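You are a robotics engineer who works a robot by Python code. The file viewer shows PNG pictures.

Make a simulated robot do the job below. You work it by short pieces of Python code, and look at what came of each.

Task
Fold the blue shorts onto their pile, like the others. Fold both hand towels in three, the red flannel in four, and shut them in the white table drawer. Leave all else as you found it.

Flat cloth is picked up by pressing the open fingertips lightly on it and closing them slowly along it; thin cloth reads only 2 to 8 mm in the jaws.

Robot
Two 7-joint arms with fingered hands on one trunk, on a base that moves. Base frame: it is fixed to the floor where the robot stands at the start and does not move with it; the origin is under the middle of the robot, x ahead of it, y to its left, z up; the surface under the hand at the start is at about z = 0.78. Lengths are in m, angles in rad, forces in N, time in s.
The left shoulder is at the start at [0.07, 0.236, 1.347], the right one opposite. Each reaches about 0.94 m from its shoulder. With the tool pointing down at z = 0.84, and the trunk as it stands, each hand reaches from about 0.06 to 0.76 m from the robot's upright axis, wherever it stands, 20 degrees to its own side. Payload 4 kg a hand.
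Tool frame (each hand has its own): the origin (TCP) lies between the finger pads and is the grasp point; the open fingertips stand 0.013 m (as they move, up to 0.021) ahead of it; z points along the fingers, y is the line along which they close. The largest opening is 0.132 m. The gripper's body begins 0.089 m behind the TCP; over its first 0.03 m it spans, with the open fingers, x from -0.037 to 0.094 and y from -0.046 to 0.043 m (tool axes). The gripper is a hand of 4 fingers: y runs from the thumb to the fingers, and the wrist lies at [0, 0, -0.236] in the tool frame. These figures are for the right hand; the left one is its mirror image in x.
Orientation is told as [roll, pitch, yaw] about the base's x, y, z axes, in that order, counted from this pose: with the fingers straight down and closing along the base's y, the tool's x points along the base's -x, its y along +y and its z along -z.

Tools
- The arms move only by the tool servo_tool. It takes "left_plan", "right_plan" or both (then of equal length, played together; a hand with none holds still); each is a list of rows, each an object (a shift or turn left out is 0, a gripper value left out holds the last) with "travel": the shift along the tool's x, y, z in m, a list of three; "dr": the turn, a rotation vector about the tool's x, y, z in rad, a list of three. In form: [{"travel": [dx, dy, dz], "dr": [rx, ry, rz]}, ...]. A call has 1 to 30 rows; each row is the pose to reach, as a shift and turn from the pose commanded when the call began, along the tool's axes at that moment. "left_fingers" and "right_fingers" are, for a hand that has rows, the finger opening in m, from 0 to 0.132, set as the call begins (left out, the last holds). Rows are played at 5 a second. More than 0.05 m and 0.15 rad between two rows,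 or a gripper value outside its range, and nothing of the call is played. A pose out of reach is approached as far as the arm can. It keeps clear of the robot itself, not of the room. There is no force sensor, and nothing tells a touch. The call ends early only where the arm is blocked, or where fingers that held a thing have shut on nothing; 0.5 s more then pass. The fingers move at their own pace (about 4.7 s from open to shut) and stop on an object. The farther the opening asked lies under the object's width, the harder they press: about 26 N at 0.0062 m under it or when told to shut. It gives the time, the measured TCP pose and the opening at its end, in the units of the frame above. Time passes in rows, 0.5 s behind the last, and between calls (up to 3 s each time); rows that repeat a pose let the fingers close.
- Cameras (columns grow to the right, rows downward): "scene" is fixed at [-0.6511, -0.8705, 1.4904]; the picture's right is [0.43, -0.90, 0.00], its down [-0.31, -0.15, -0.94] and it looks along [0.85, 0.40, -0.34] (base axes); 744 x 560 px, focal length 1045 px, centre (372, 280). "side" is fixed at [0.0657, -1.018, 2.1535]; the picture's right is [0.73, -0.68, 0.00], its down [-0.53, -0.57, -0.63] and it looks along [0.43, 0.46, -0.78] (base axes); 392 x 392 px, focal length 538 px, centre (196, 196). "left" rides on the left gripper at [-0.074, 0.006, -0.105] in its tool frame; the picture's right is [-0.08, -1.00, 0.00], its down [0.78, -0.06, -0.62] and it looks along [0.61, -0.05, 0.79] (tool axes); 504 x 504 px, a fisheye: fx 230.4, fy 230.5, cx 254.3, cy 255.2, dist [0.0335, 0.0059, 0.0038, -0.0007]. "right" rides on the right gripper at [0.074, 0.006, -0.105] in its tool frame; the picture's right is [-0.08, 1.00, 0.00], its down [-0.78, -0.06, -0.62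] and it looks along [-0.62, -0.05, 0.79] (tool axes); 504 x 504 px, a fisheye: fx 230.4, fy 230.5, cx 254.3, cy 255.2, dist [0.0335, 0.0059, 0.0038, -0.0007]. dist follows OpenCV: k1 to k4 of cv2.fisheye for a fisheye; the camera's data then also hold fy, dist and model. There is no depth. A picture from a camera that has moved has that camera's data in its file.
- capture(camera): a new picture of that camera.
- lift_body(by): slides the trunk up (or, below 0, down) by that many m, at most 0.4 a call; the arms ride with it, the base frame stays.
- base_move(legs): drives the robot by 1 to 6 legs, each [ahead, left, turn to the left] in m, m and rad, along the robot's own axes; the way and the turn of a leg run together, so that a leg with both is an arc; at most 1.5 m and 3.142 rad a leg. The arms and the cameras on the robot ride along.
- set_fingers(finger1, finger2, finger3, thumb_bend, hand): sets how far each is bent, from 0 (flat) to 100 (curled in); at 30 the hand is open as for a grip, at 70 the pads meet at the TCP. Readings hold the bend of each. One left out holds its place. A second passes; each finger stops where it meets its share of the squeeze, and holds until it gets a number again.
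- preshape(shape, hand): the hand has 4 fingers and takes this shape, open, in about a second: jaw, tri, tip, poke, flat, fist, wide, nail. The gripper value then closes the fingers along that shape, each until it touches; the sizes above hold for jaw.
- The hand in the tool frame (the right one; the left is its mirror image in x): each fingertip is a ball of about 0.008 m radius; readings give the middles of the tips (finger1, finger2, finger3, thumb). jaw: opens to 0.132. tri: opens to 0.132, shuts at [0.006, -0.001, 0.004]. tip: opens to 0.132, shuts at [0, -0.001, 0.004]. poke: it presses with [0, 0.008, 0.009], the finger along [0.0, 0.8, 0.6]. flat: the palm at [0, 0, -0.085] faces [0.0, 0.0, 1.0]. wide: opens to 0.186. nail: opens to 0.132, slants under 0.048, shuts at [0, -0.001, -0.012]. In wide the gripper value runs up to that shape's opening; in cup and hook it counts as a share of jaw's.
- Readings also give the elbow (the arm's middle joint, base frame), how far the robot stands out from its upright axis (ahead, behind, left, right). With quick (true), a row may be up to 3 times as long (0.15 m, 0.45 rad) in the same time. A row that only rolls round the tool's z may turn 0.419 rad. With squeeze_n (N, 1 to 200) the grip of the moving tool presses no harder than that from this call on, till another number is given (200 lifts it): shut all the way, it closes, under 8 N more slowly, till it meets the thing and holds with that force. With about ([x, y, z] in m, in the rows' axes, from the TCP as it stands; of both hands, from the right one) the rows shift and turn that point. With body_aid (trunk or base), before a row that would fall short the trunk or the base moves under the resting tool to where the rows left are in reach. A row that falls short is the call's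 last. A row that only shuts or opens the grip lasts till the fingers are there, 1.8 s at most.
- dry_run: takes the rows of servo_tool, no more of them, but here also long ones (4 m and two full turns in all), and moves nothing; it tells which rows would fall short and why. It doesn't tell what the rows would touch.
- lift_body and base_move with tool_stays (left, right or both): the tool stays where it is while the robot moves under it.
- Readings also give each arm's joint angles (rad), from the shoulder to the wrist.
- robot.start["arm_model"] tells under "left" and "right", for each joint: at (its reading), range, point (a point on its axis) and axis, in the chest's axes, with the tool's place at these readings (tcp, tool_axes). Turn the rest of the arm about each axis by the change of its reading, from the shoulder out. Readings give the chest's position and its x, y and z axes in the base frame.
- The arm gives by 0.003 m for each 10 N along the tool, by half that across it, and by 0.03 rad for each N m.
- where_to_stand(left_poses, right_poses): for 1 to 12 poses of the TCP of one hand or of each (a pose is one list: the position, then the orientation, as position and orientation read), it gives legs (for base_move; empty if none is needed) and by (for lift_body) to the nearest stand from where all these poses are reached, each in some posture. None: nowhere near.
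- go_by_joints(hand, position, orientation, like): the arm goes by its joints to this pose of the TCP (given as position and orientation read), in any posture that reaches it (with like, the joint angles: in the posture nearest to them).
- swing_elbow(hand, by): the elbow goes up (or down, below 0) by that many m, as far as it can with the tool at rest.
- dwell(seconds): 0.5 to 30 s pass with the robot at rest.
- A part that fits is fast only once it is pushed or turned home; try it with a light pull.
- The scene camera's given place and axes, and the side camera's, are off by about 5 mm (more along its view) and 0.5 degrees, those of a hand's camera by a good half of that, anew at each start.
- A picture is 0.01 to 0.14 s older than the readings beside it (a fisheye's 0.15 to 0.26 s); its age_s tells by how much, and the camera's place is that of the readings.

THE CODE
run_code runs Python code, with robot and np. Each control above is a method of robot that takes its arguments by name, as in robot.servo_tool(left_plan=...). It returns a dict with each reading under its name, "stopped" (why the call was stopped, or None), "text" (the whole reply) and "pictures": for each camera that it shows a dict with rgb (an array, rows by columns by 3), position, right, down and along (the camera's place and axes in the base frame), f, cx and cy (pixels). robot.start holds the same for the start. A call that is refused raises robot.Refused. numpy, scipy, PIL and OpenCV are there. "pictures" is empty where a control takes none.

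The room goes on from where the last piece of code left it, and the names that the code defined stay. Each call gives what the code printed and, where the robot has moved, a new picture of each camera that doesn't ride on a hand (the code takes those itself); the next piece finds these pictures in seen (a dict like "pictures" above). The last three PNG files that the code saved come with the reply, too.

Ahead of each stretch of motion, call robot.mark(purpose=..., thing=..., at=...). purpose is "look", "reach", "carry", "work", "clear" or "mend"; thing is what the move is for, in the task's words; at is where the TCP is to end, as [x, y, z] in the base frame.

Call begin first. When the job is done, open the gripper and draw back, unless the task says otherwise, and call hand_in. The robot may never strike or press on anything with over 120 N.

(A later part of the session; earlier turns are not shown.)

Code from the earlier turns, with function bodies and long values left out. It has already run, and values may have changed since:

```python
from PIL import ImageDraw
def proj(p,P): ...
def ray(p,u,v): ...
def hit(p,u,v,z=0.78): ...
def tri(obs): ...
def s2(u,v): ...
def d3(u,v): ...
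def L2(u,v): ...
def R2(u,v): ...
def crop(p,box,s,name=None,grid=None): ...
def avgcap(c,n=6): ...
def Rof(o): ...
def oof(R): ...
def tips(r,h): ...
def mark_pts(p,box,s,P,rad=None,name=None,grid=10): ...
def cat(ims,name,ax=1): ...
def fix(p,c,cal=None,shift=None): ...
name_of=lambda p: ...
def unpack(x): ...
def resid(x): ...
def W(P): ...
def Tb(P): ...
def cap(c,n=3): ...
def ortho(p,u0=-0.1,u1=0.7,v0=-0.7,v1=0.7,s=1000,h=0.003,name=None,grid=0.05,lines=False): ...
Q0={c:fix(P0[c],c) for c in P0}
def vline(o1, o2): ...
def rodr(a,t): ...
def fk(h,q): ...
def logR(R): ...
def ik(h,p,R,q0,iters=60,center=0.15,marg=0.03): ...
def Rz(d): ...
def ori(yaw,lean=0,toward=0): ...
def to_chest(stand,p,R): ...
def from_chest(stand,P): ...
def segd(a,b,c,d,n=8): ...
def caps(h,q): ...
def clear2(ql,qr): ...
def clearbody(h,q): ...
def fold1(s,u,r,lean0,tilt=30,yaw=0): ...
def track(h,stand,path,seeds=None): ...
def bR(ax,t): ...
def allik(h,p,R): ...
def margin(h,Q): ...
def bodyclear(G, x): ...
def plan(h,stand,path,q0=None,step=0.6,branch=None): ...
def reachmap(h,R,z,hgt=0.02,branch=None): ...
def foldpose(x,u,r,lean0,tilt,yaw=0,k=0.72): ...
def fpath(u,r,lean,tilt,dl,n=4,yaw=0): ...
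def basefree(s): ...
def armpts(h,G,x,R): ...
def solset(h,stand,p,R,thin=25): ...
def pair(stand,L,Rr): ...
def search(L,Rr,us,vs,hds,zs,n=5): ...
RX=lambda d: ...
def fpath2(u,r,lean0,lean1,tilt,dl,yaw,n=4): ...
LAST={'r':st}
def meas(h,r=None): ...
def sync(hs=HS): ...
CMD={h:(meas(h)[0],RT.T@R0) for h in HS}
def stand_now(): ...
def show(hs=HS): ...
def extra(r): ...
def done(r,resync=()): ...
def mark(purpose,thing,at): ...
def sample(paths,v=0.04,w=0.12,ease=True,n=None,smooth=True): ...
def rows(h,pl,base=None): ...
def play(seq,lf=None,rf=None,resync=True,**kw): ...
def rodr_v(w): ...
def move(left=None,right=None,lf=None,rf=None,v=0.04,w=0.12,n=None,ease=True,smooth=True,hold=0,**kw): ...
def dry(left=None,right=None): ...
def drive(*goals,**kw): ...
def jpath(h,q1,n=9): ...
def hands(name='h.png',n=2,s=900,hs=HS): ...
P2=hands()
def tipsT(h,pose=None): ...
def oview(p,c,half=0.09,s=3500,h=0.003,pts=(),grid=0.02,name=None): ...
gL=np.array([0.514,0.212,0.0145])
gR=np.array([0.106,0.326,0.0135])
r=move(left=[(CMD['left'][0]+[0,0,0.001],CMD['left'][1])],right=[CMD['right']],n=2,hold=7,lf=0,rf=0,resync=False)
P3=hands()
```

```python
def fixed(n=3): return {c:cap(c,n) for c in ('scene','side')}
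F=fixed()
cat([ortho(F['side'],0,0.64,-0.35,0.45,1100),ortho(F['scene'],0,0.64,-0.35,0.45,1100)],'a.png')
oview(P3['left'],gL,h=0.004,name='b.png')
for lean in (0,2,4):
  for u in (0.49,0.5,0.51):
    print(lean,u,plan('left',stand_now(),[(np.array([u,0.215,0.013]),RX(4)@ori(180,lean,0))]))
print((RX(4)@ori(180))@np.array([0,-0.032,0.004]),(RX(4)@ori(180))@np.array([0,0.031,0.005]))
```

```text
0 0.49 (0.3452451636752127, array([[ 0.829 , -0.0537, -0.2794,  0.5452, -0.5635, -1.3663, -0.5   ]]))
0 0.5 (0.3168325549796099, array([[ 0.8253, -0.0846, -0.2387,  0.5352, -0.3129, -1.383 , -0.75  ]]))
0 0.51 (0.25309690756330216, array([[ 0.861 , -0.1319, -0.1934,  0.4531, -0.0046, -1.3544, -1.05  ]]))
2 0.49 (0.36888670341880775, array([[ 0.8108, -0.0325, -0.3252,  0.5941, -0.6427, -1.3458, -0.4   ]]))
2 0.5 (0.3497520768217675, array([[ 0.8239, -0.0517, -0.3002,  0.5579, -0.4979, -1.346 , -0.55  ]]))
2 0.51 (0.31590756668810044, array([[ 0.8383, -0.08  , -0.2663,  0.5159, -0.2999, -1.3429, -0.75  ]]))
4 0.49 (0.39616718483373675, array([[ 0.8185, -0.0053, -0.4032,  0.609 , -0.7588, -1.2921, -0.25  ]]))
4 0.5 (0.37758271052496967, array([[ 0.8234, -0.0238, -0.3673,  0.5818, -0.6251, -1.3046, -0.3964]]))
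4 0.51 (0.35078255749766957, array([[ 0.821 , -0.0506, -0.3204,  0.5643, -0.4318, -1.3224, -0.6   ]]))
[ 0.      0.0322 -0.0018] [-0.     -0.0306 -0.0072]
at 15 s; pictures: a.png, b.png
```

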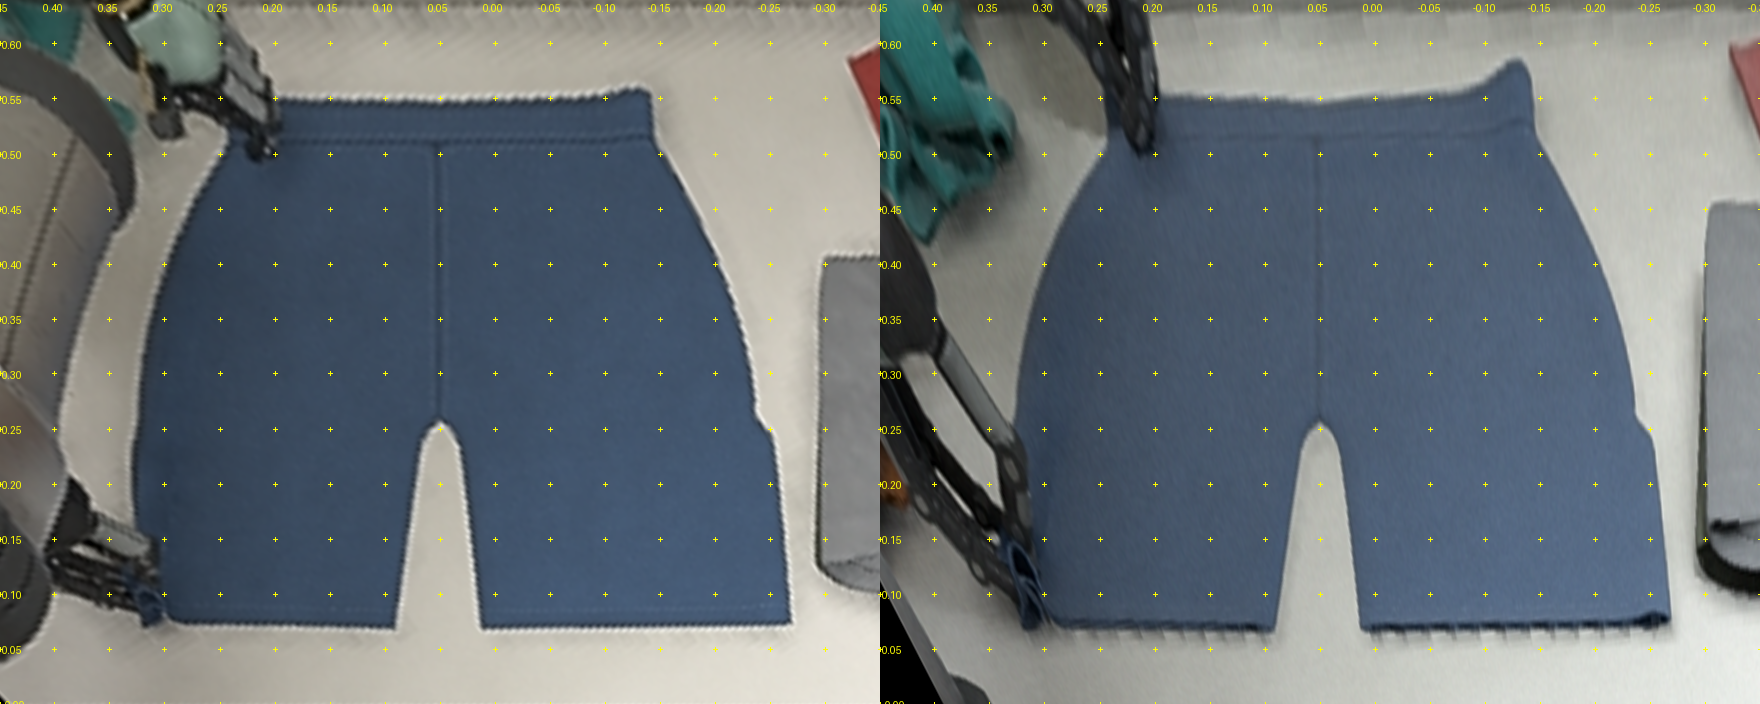

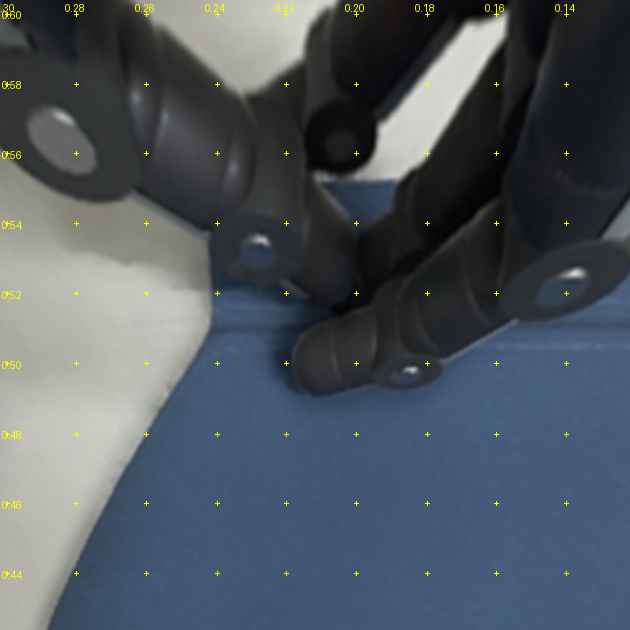

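```python
gL=np.array([0.486,0.219,0.0163]); oL=RX(-1.5)@ori(180)
mark('mend','blue shorts',gL)
p0=CMD['left'][0]
r=move(left=[(p0+[0,0,0.014],ori(180,5,0)),(gL+[0.004,0,0.014],oL),(gL+[0,0,0.008],oL)],n=8,lf=0.048,resync=False)
r=move(left=[(gL,oL)],n=2,resync=False)
show(); print(r['left_fingertips'],r['left_bend']); print(tipsT('left'))
P3=hands()
```

```text
NOTE: left joints allow a turn about the tool's z of: [4.363, -0.524]
NOTE: left joints allow a turn about the tool's z of: [3.316, -0.524]
left p [0.4867 0.219  0.0176] err [ 0.0007 -0.      0.0013] aerr 0.002 w 0.0475 q [ 0.83  0.03 -0.3   0.61 -0.97 -1.25 -0.14] elb [0.22 0.41 0.35]
right p [0.1056 0.3257 0.0155] err [-0.0004 -0.0003  0.002 ] aerr 0.004 w 0.0053 q [ 1.2  -0.28 -2.06  1.59 -1.2  -0.37  1.6 ] elb [0.14 0.07 0.43]
stand [ -0.179   0.284 -16.729   1.347] t 17.9
[[-0.023, 0.0322, 0.0057], [-0.0001, 0.0319, 0.0055], [0.0233, 0.0324, 0.0047], [-0.0004, -0.0344, 0.0036]] [56.0, 56.0, 56.0, 56.0]
[[0.4637 0.1866 0.0128]
 [0.4866 0.1869 0.013 ]
 [0.51   0.1864 0.0138]
 [0.4864 0.2533 0.013 ]]
at 18 s; pictures: scene, side, h.png
```

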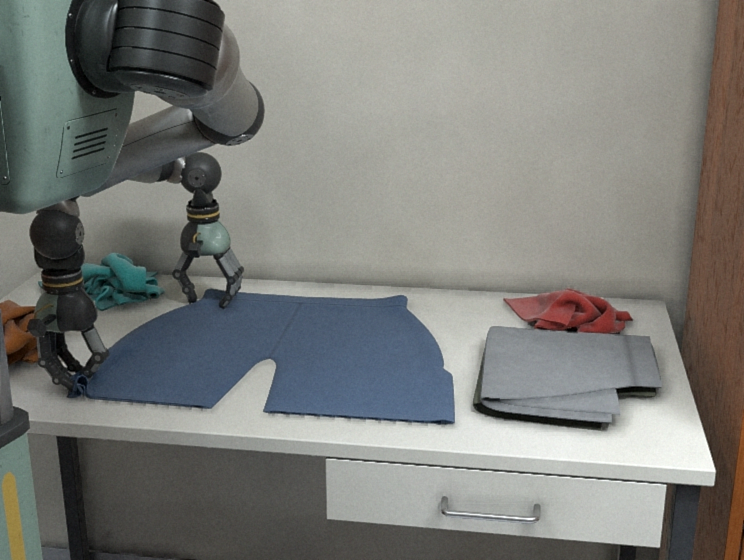

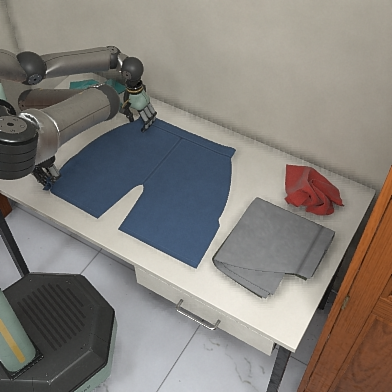

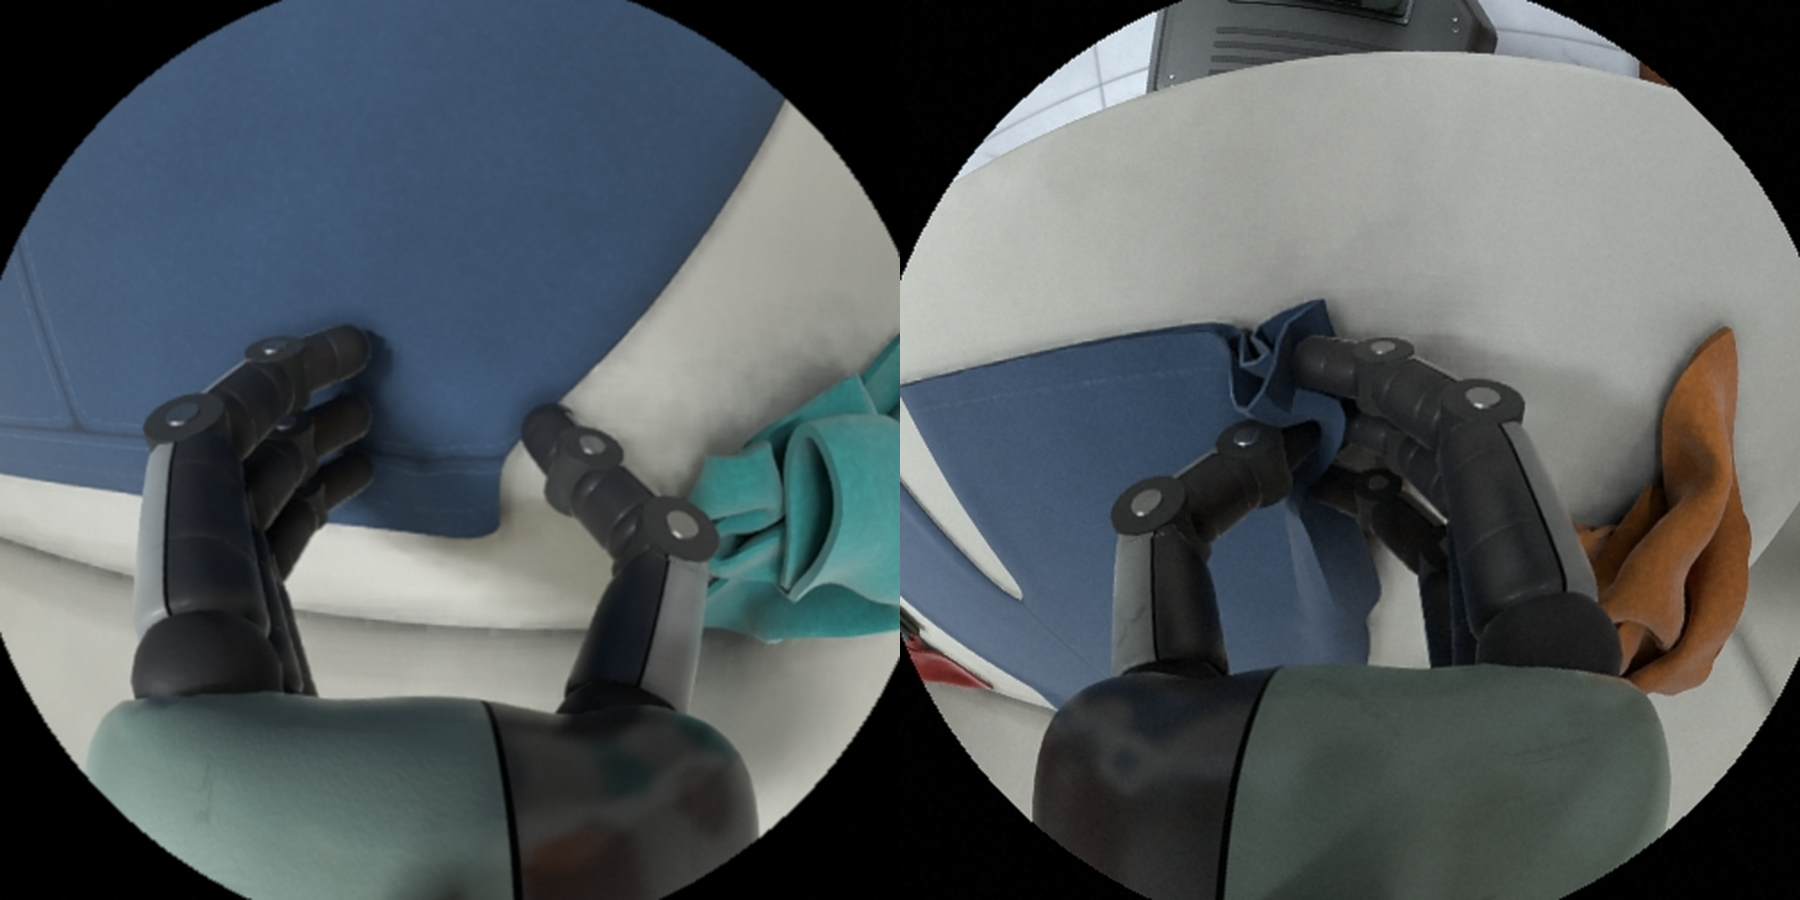

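```python
r=move(left=[(CMD['left'][0]+[0,0,-0.0007],CMD['left'][1])],n=2,hold=7,lf=0,resync=False)
show(); print(r['left_fingertips'],r['left_bend'])
P3=hands()
```

```text
NOTE: left joints allow a turn about the tool's z of: [3.316, -0.524]
left p [0.4865 0.2188 0.0177] err [ 0.0005 -0.0002  0.0021] aerr 0.004 w 0.0 q [ 0.83  0.03 -0.3   0.61 -0.97 -1.25 -0.14] elb [0.22 0.41 0.35]
right p [0.1056 0.3257 0.0155] err [-0.0004 -0.0003  0.002 ] aerr 0.003 w 0.0053 q [ 1.2  -0.28 -2.06  1.59 -1.2  -0.37  1.6 ] elb [0.14 0.07 0.43]
stand [ -0.179   0.284 -16.729   1.347] t 22.4
[[-0.0232, 0.0002, 0.0036], [-0.0004, 0.0094, 0.0049], [0.0222, -0.0012, 0.0026], [-0.0006, -0.0101, 0.0033]] [73.0, 69.0, 74.0, 69.0]
at 22 s; pictures: scene, side, h.png
```

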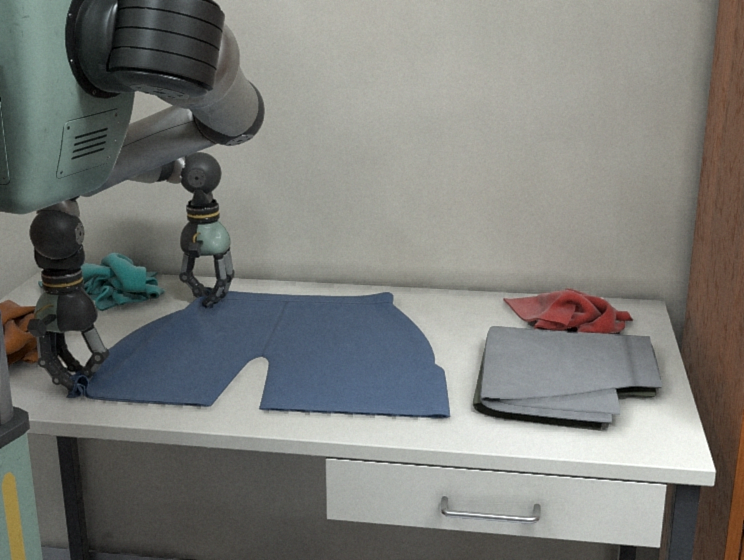

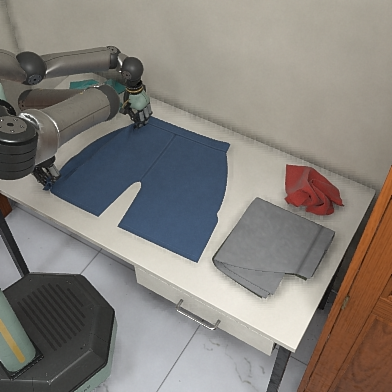

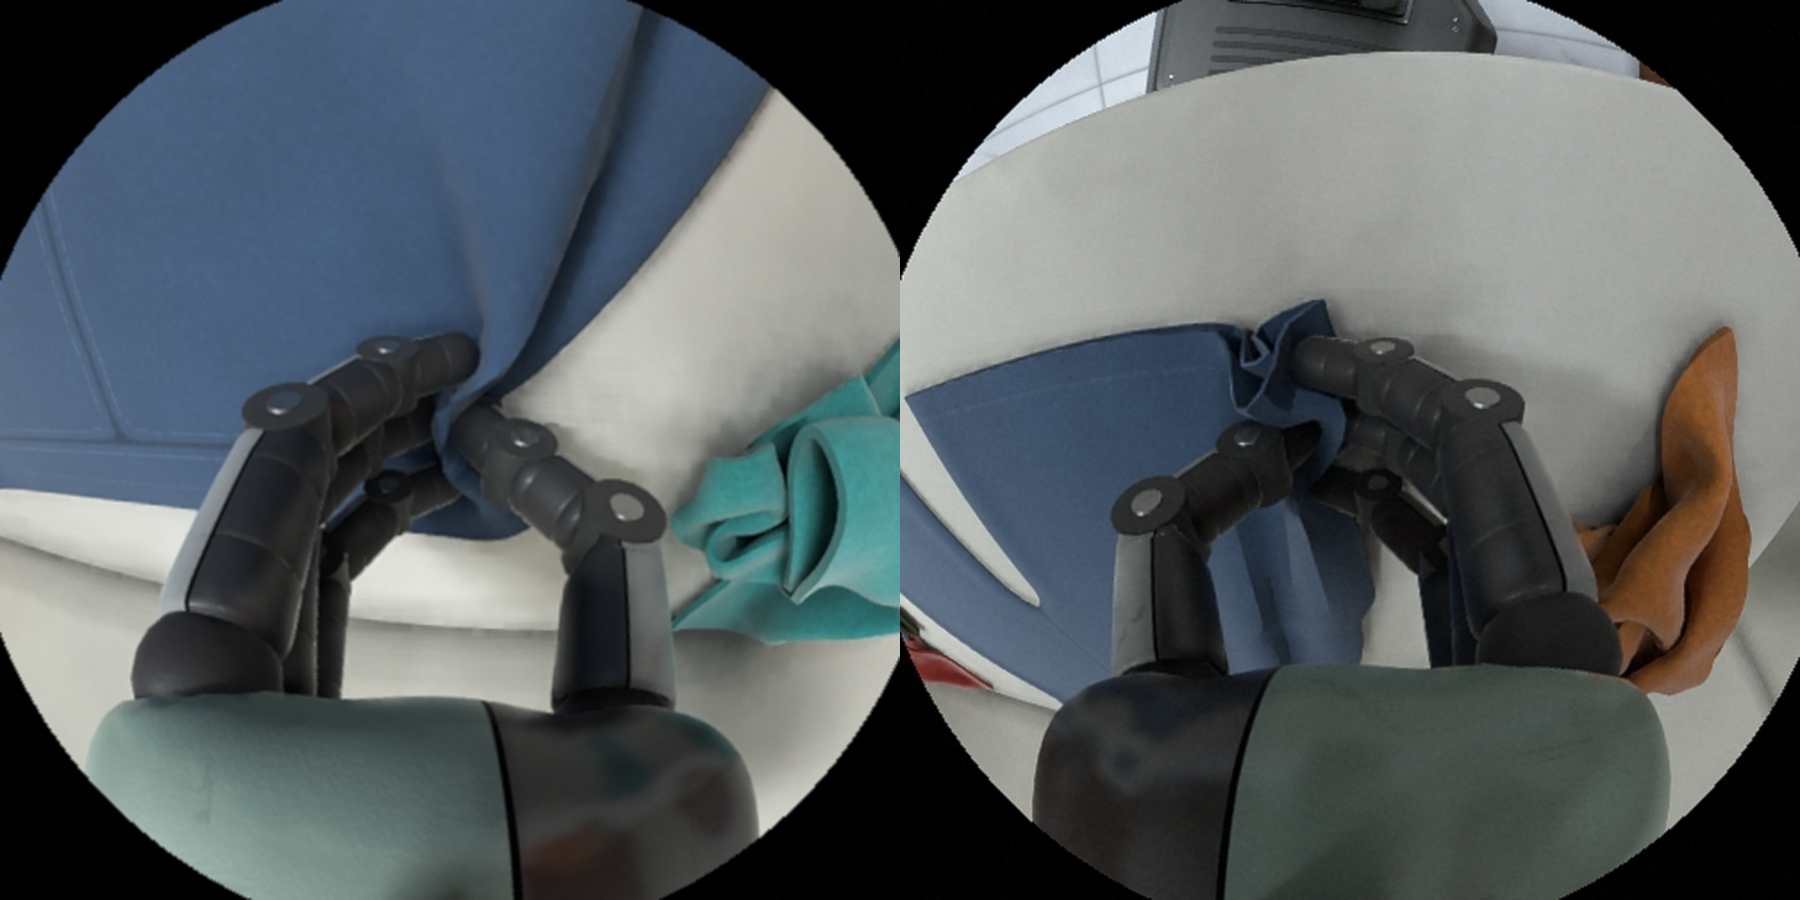

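```python
F=fixed()
cat([ortho(F['side'],0,0.64,-0.35,0.45,1100),ortho(F['scene'],0,0.64,-0.35,0.45,1100)],'a.png')
cat([crop(P3['left'],(170,150,340,330),5),crop(P3['right'],(150,150,320,330),5)],'b.png')
```

```text
at 22 s; pictures: a.png, b.png
```

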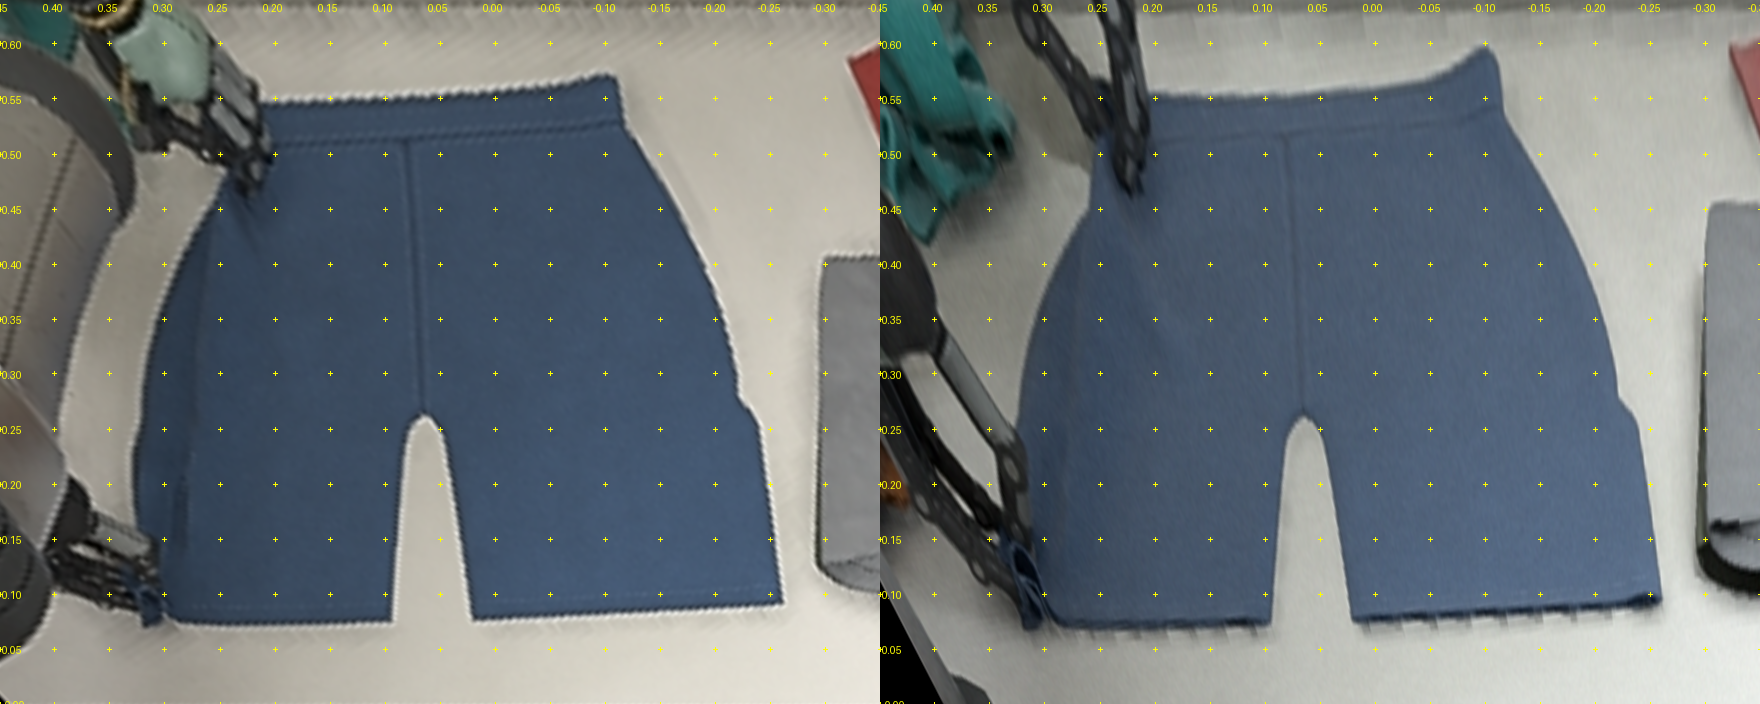

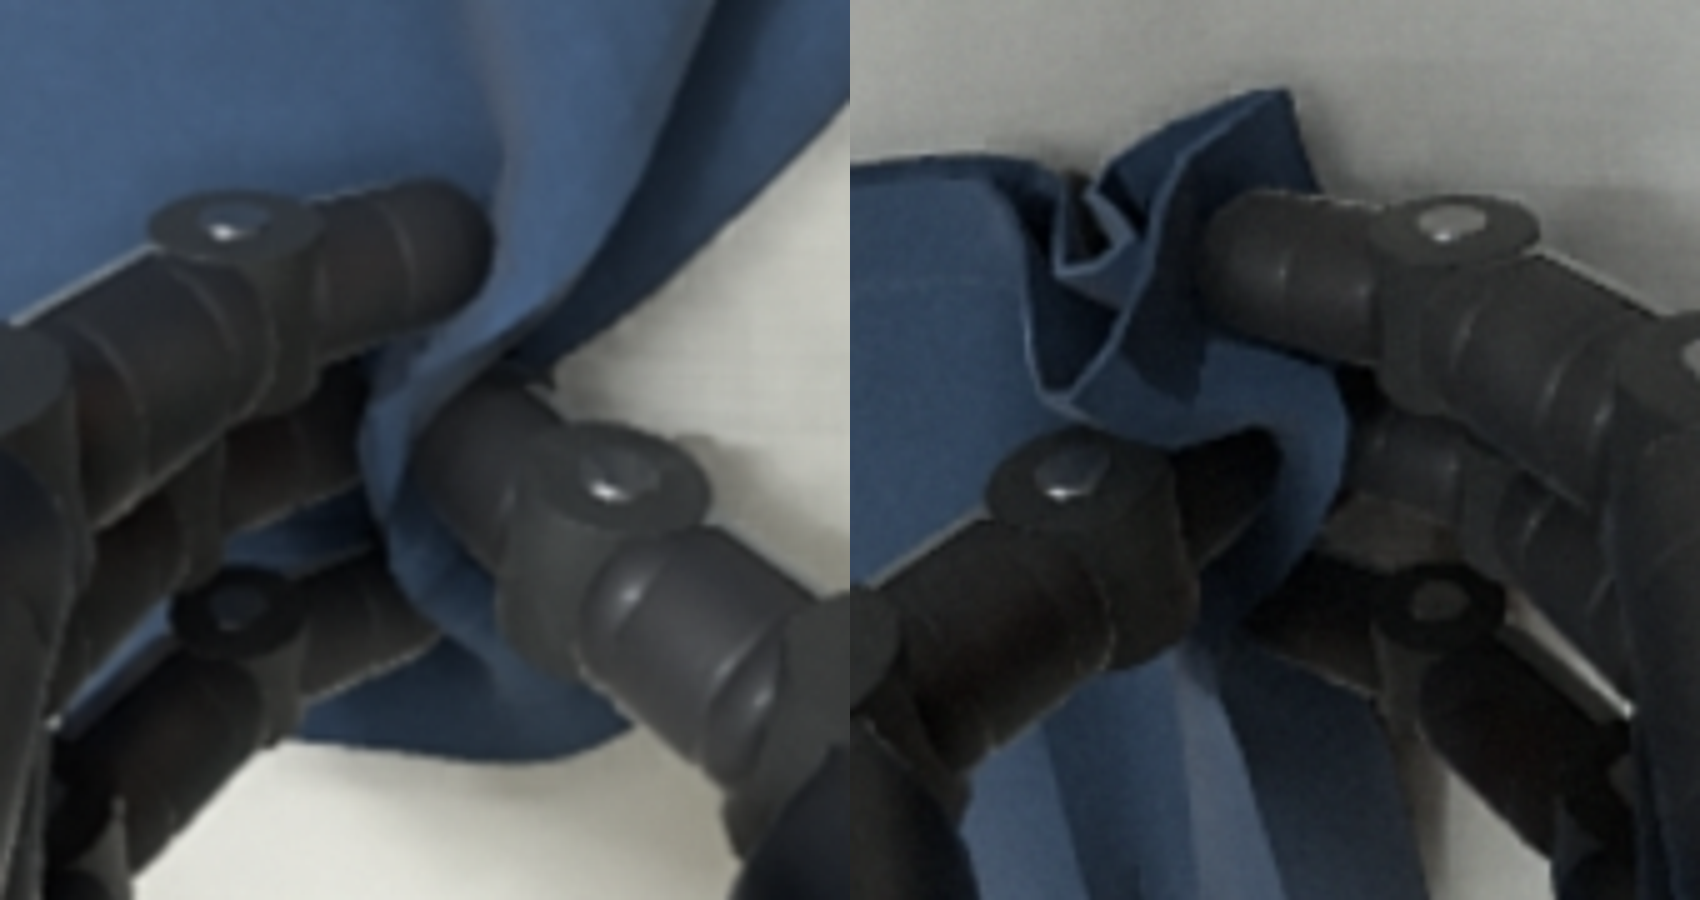

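```python
c0=np.array([0.262,0.065,0]); cd=np.array([0.253,0.016,0]); cd/=np.linalg.norm(cd); cn=np.array([-cd[1],cd[0],0])
def arcpt(g,x,hh):
    a=(g-c0)@cd; return c0+a*cd+x*cn+np.array([0,0,hh])
gl=CMD['left'][0].copy(); gr=CMD['right'][0].copy(); rl=(gl-c0)@cn; rr=(gr-c0)@cn-0.007; print(rl,rr)
dl=0.19
def ell(g,r,x,k=0.75): return arcpt(g,x,0.02+k*np.sqrt(max(0,r*r-x*x)))
A_l=[(ell(gl,rl,x),ori(180,l,0)) for x,l in ((rl-0.004,3),(rl-0.02,10),(dl/2,16))]
A_r=[(ell(gr,rr,x),ori(0)) for x in (rr-0.012,rr-0.07,dl/2)]
B_l=[(ell(gl,rl,x),RX(t)@ori(180,l,0)) for x,t,l in ((-dl/2,0,16),(-rl+0.025,15,14),(-rl+0.006,28,12),(-rl,30,12))]
B_r=[(ell(gr,rr,x),RX(t)@ori(0)) for x,t in ((-dl/2,0),(-rr+0.07,15),(-rr+0.015,28),(-rr,30))]
s0=stand_now()
for d in (0.15,0.19,0.23):
    sB=(s0[0],s0[1]-d,s0[2],s0[3]); print(d,plan('left',sB,B_l,step=0.9),plan('right',sB,B_r,step=0.9)[0])
print([p for p,R in A_l+B_l],[p for p,R in A_r+B_r])
dry(left=A_l,right=A_r);
```

```text
0.1395551994157324 0.2633255769337081
0.15 (-1, None) 0.22931530473637274
0.19 (-1, None) 0.27194243199419477
0.23 (-1, None) 0.31742662135962707
[array([0.4863, 0.215 , 0.0449]), array([0.4873, 0.199 , 0.074 ]), array([0.4888, 0.1745, 0.0967]), array([ 0.5008, -0.0151,  0.0967]), array([ 0.502 , -0.0346,  0.0798]), array([ 0.5032, -0.0536,  0.0504]), array([ 0.5036, -0.0596,  0.02  ])] [array([0.1072, 0.307 , 0.0789]), array([0.1109, 0.2492, 0.1541]), array([0.1171, 0.151 , 0.2042]), array([ 0.1291, -0.0386,  0.2042]), array([ 0.1353, -0.1367,  0.1541]), array([ 0.1387, -0.1916,  0.0857]), array([ 0.1397, -0.2066,  0.02  ])]
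NOTE: every row is in reach | left fingertips at the last pose, as now bent (base frame): [[0.875, 0.132, 0.866], [0.899, 0.129, 0.872], [0.917, 0.145, 0.88], [0.893, 0.147, 0.874]] | right fingertips at the last pose, as now bent (base frame): [[0.525, -0.003, 0.984], [0.544, 0.012, 0.981], [0.57, 0.007, 0.984], [0.549, -0.006, 0.983]]
at 22 s; pictures: scene, side
```

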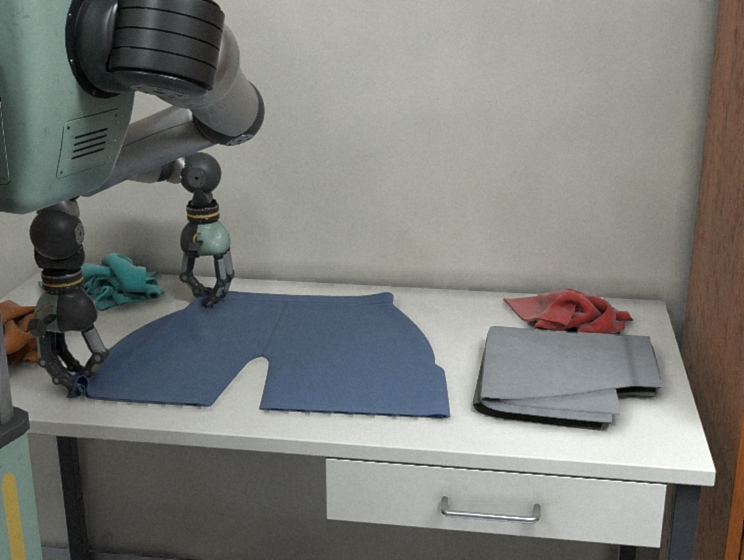

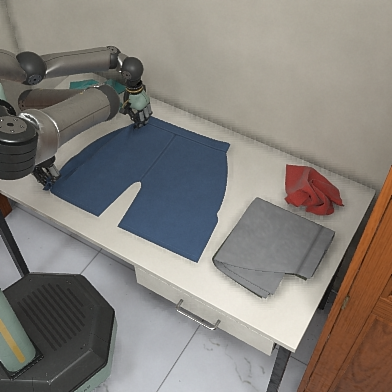

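```python
for d in (0.19,0.22,0.25):
    sB=(s0[0],s0[1]-d,s0[2],s0[3])
    for tl in (0,10,20,30):
        print(d,tl,[round(plan('left',sB,[(ell(gl,rl,-rl)+[0,0,0.004],RX(tl)@ori(180,l,0))])[0],2) for l in (10,15,20,25,30,35)])
```

```text
0.19 0 [0.26, 0.33, 0.39, 0.44, 0.48, 0.5]
0.19 10 [-1, 0.16, 0.25, 0.31, 0.36, 0.4]
0.19 20 [-1, -1, -1, -1, 0.18, 0.24]
0.19 30 [-1, -1, -1, -1, -1, -1]
0.22 0 [0.36, 0.43, 0.49, 0.5, 0.5, 0.5]
0.22 10 [0.22, 0.3, 0.36, 0.41, 0.46, 0.5]
0.22 20 [-1, -1, 0.19, 0.27, 0.33, 0.38]
0.22 30 [-1, -1, -1, -1, -1, 0.19]
0.25 0 [0.44, 0.5, 0.5, 0.5, 0.5, 0.5]
0.25 10 [0.33, 0.39, 0.45, 0.5, 0.5, 0.5]
0.25 20 [-1, 0.26, 0.33, 0.39, 0.44, 0.48]
0.25 30 [-1, -1, -1, 0.21, 0.29, 0.35]
at 22 s; pictures: none, as the robot has not moved
```

```python
dl=0.23
A_l=[(ell(gl,rl,x,0.88),ori(180,l,0)) for x,l in ((rl-0.003,3),(rl-0.012,10),(dl/2,17))]
A_r=[(ell(gr,rr,x),ori(0)) for x in (rr-0.012,rr-0.07,dl/2)]
mark('work','blue shorts',ell(gl,rl,-rl))
r=move(left=A_l,right=A_r,v=0.028)
show(); P3=hands()
```

```text
NOTE: left joints allow a turn about the tool's z of: [4.538, -4.887] | right joints allow a turn about the tool's z of: [1.222, -4.887]
left p [0.4864 0.1945 0.0899] err [-0.0004 -0.      0.0001] aerr 0.002 w 0.0 q [ 0.66  0.07 -0.4   1.15 -1.1  -1.43  0.15] elb [0.19 0.43 0.31]
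right p [0.1162 0.1711 0.1982] err [0.0001 0.     0.0002] aerr 0.002 w 0.0026 q [ 1.72  0.17 -1.92  2.26 -1.23 -0.09  1.76] elb [ 0.15 -0.09  0.61]
stand [ -0.179   0.284 -16.729   1.348] t 25.2
at 26 s; pictures: scene, side, h.png
```

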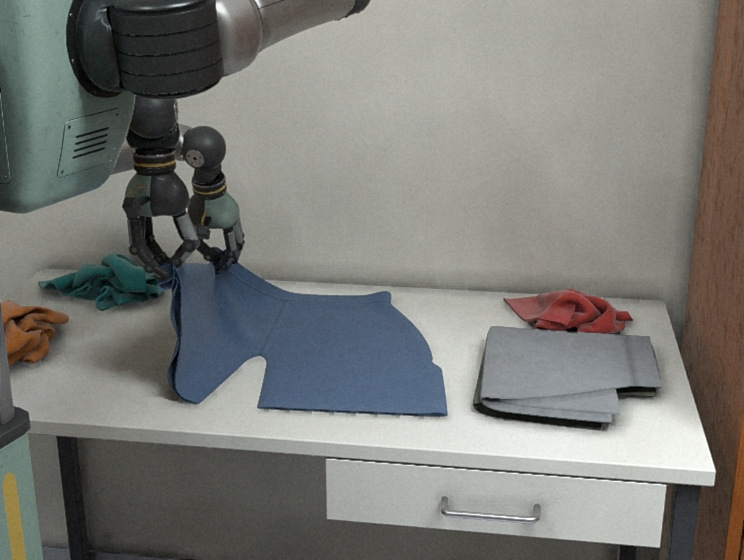

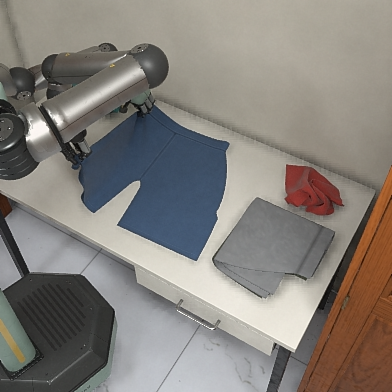

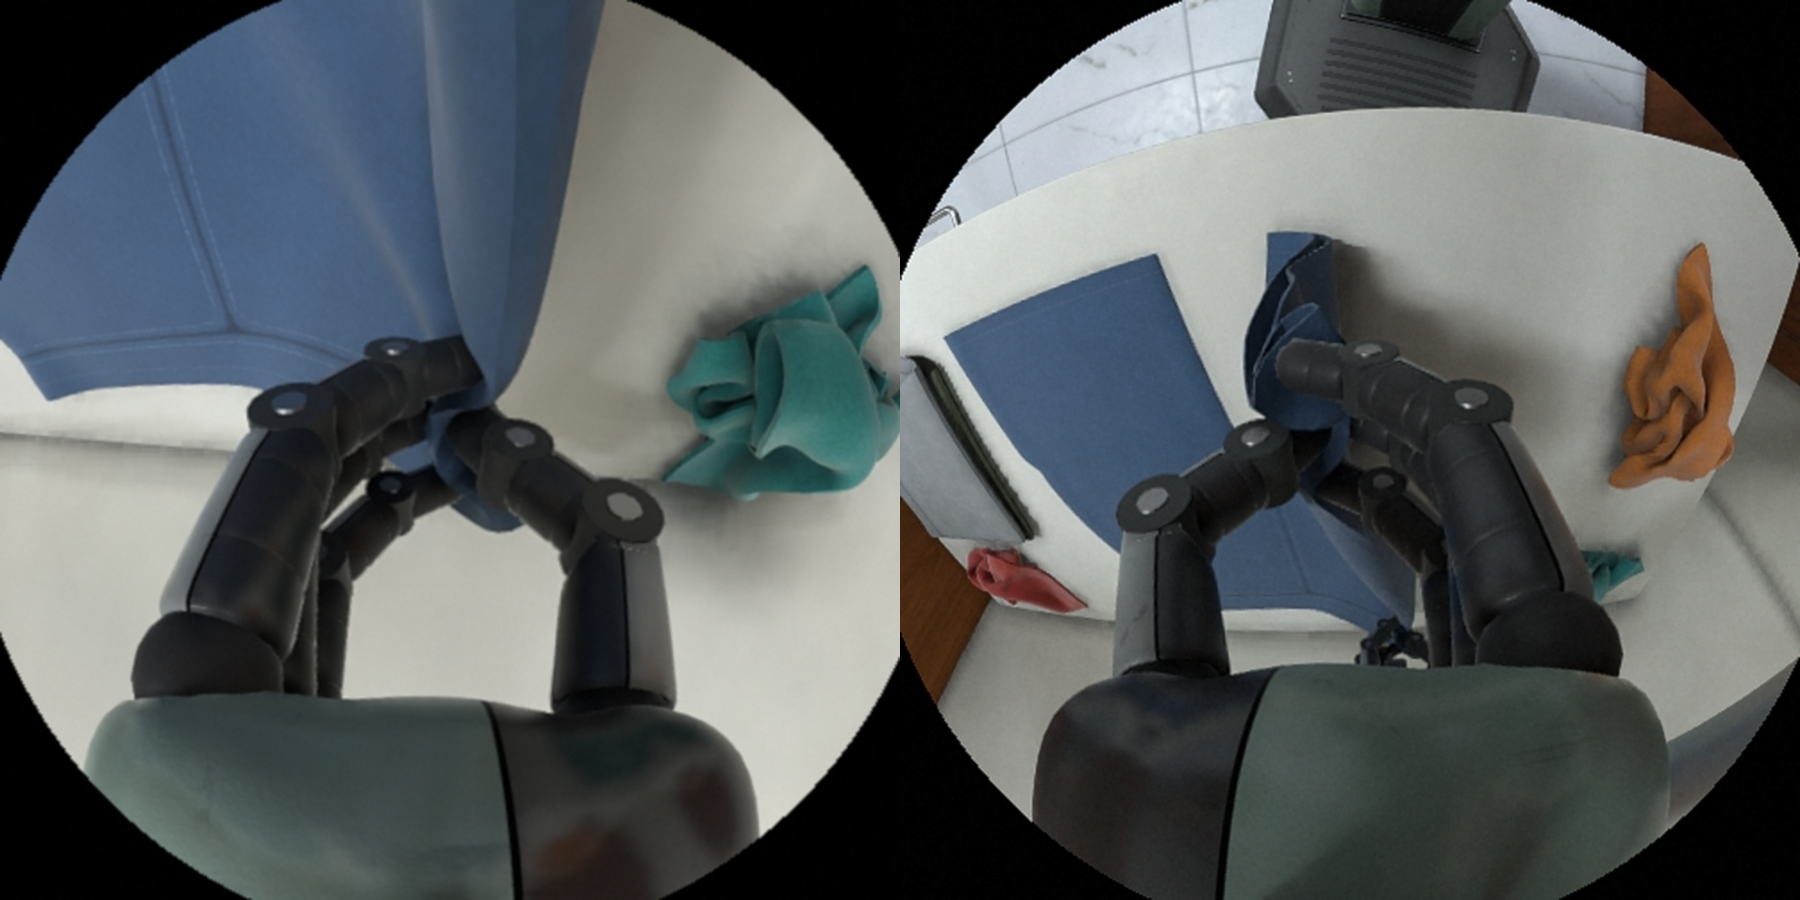

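```python
r=move(right=[(CMD['right'][0]+[0.004,-0.004,0.047],ori(0))],v=0.025)
s0=stand_now()
r=drive((s0[0]+0.0145,s0[1]-0.228,s0[2])); show(); P3=hands()
```

```text
NOTE: right joints allow a turn about the tool's z of: [1.222, -4.887]
left p [ 0.5012 -0.034   0.0903] err [0. 0. 0.] aerr 0.0 w 0.0 q [ 0.66  0.06 -0.39  1.15 -1.11 -1.44  0.15] elb [0.2  0.2  0.31]
right p [ 0.1368 -0.0618  0.2443] err [0. 0. 0.] aerr 0.0 w 0.0024 q [ 1.88  0.19 -1.88  2.31 -1.19  0.06  1.79] elb [ 0.15 -0.32  0.66]
stand [ -0.161   0.053 -16.729   1.346] t 29.4
at 30 s; pictures: scene, side, h.png
```

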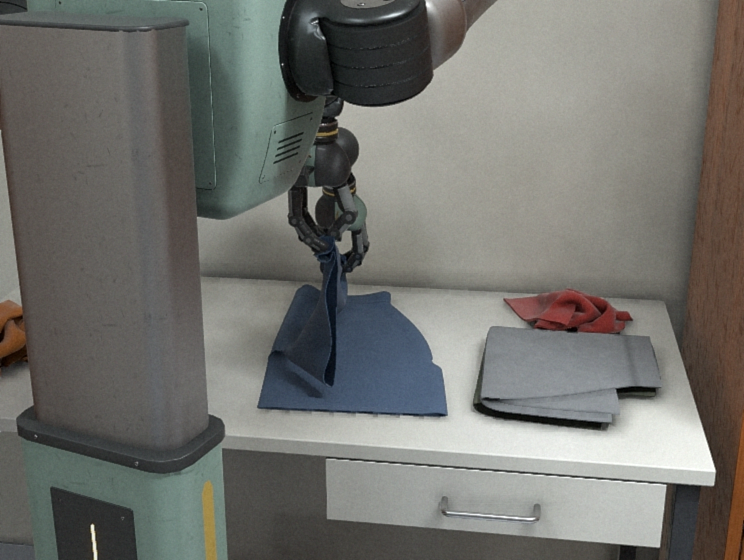

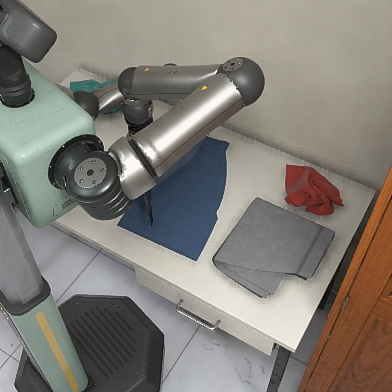

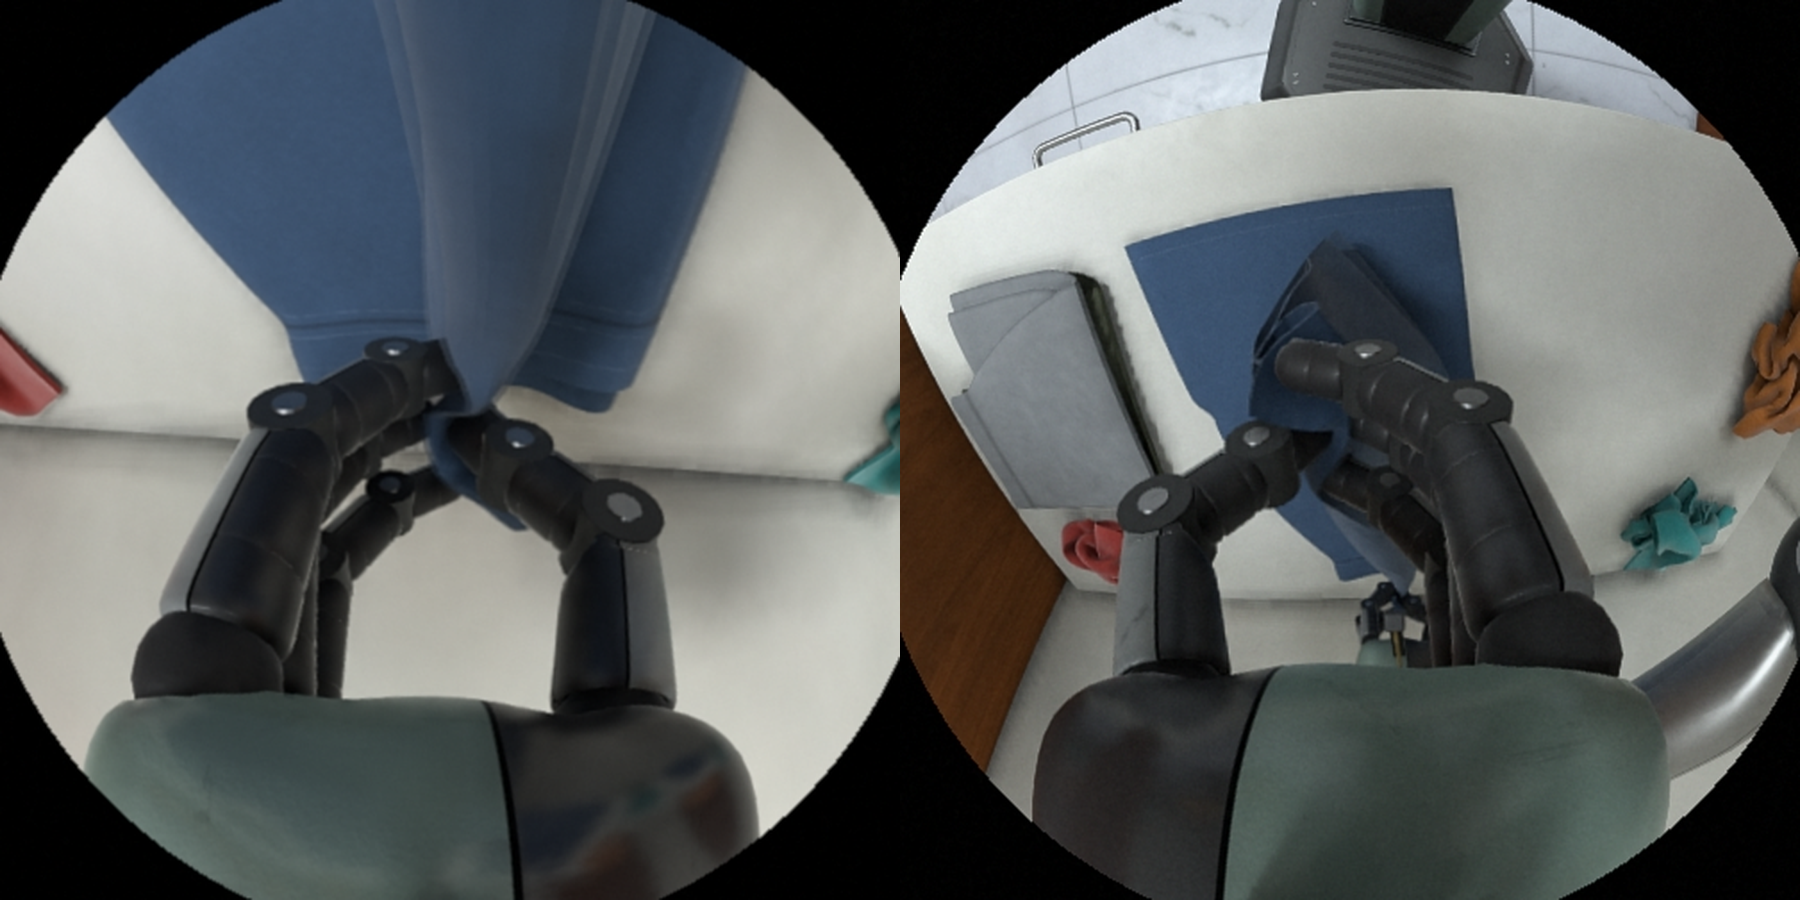

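```python
F=fixed()
cat([crop(F['scene'],(240,220,460,425),4,None,20),crop(P3['right'],(120,90,340,260),4,None,20)],'a.png')
ortho(P3['right'],0,0.64,-0.35,0.25,1400,name='b.png')
```

```text
at 31 s; pictures: a.png, b.png
```

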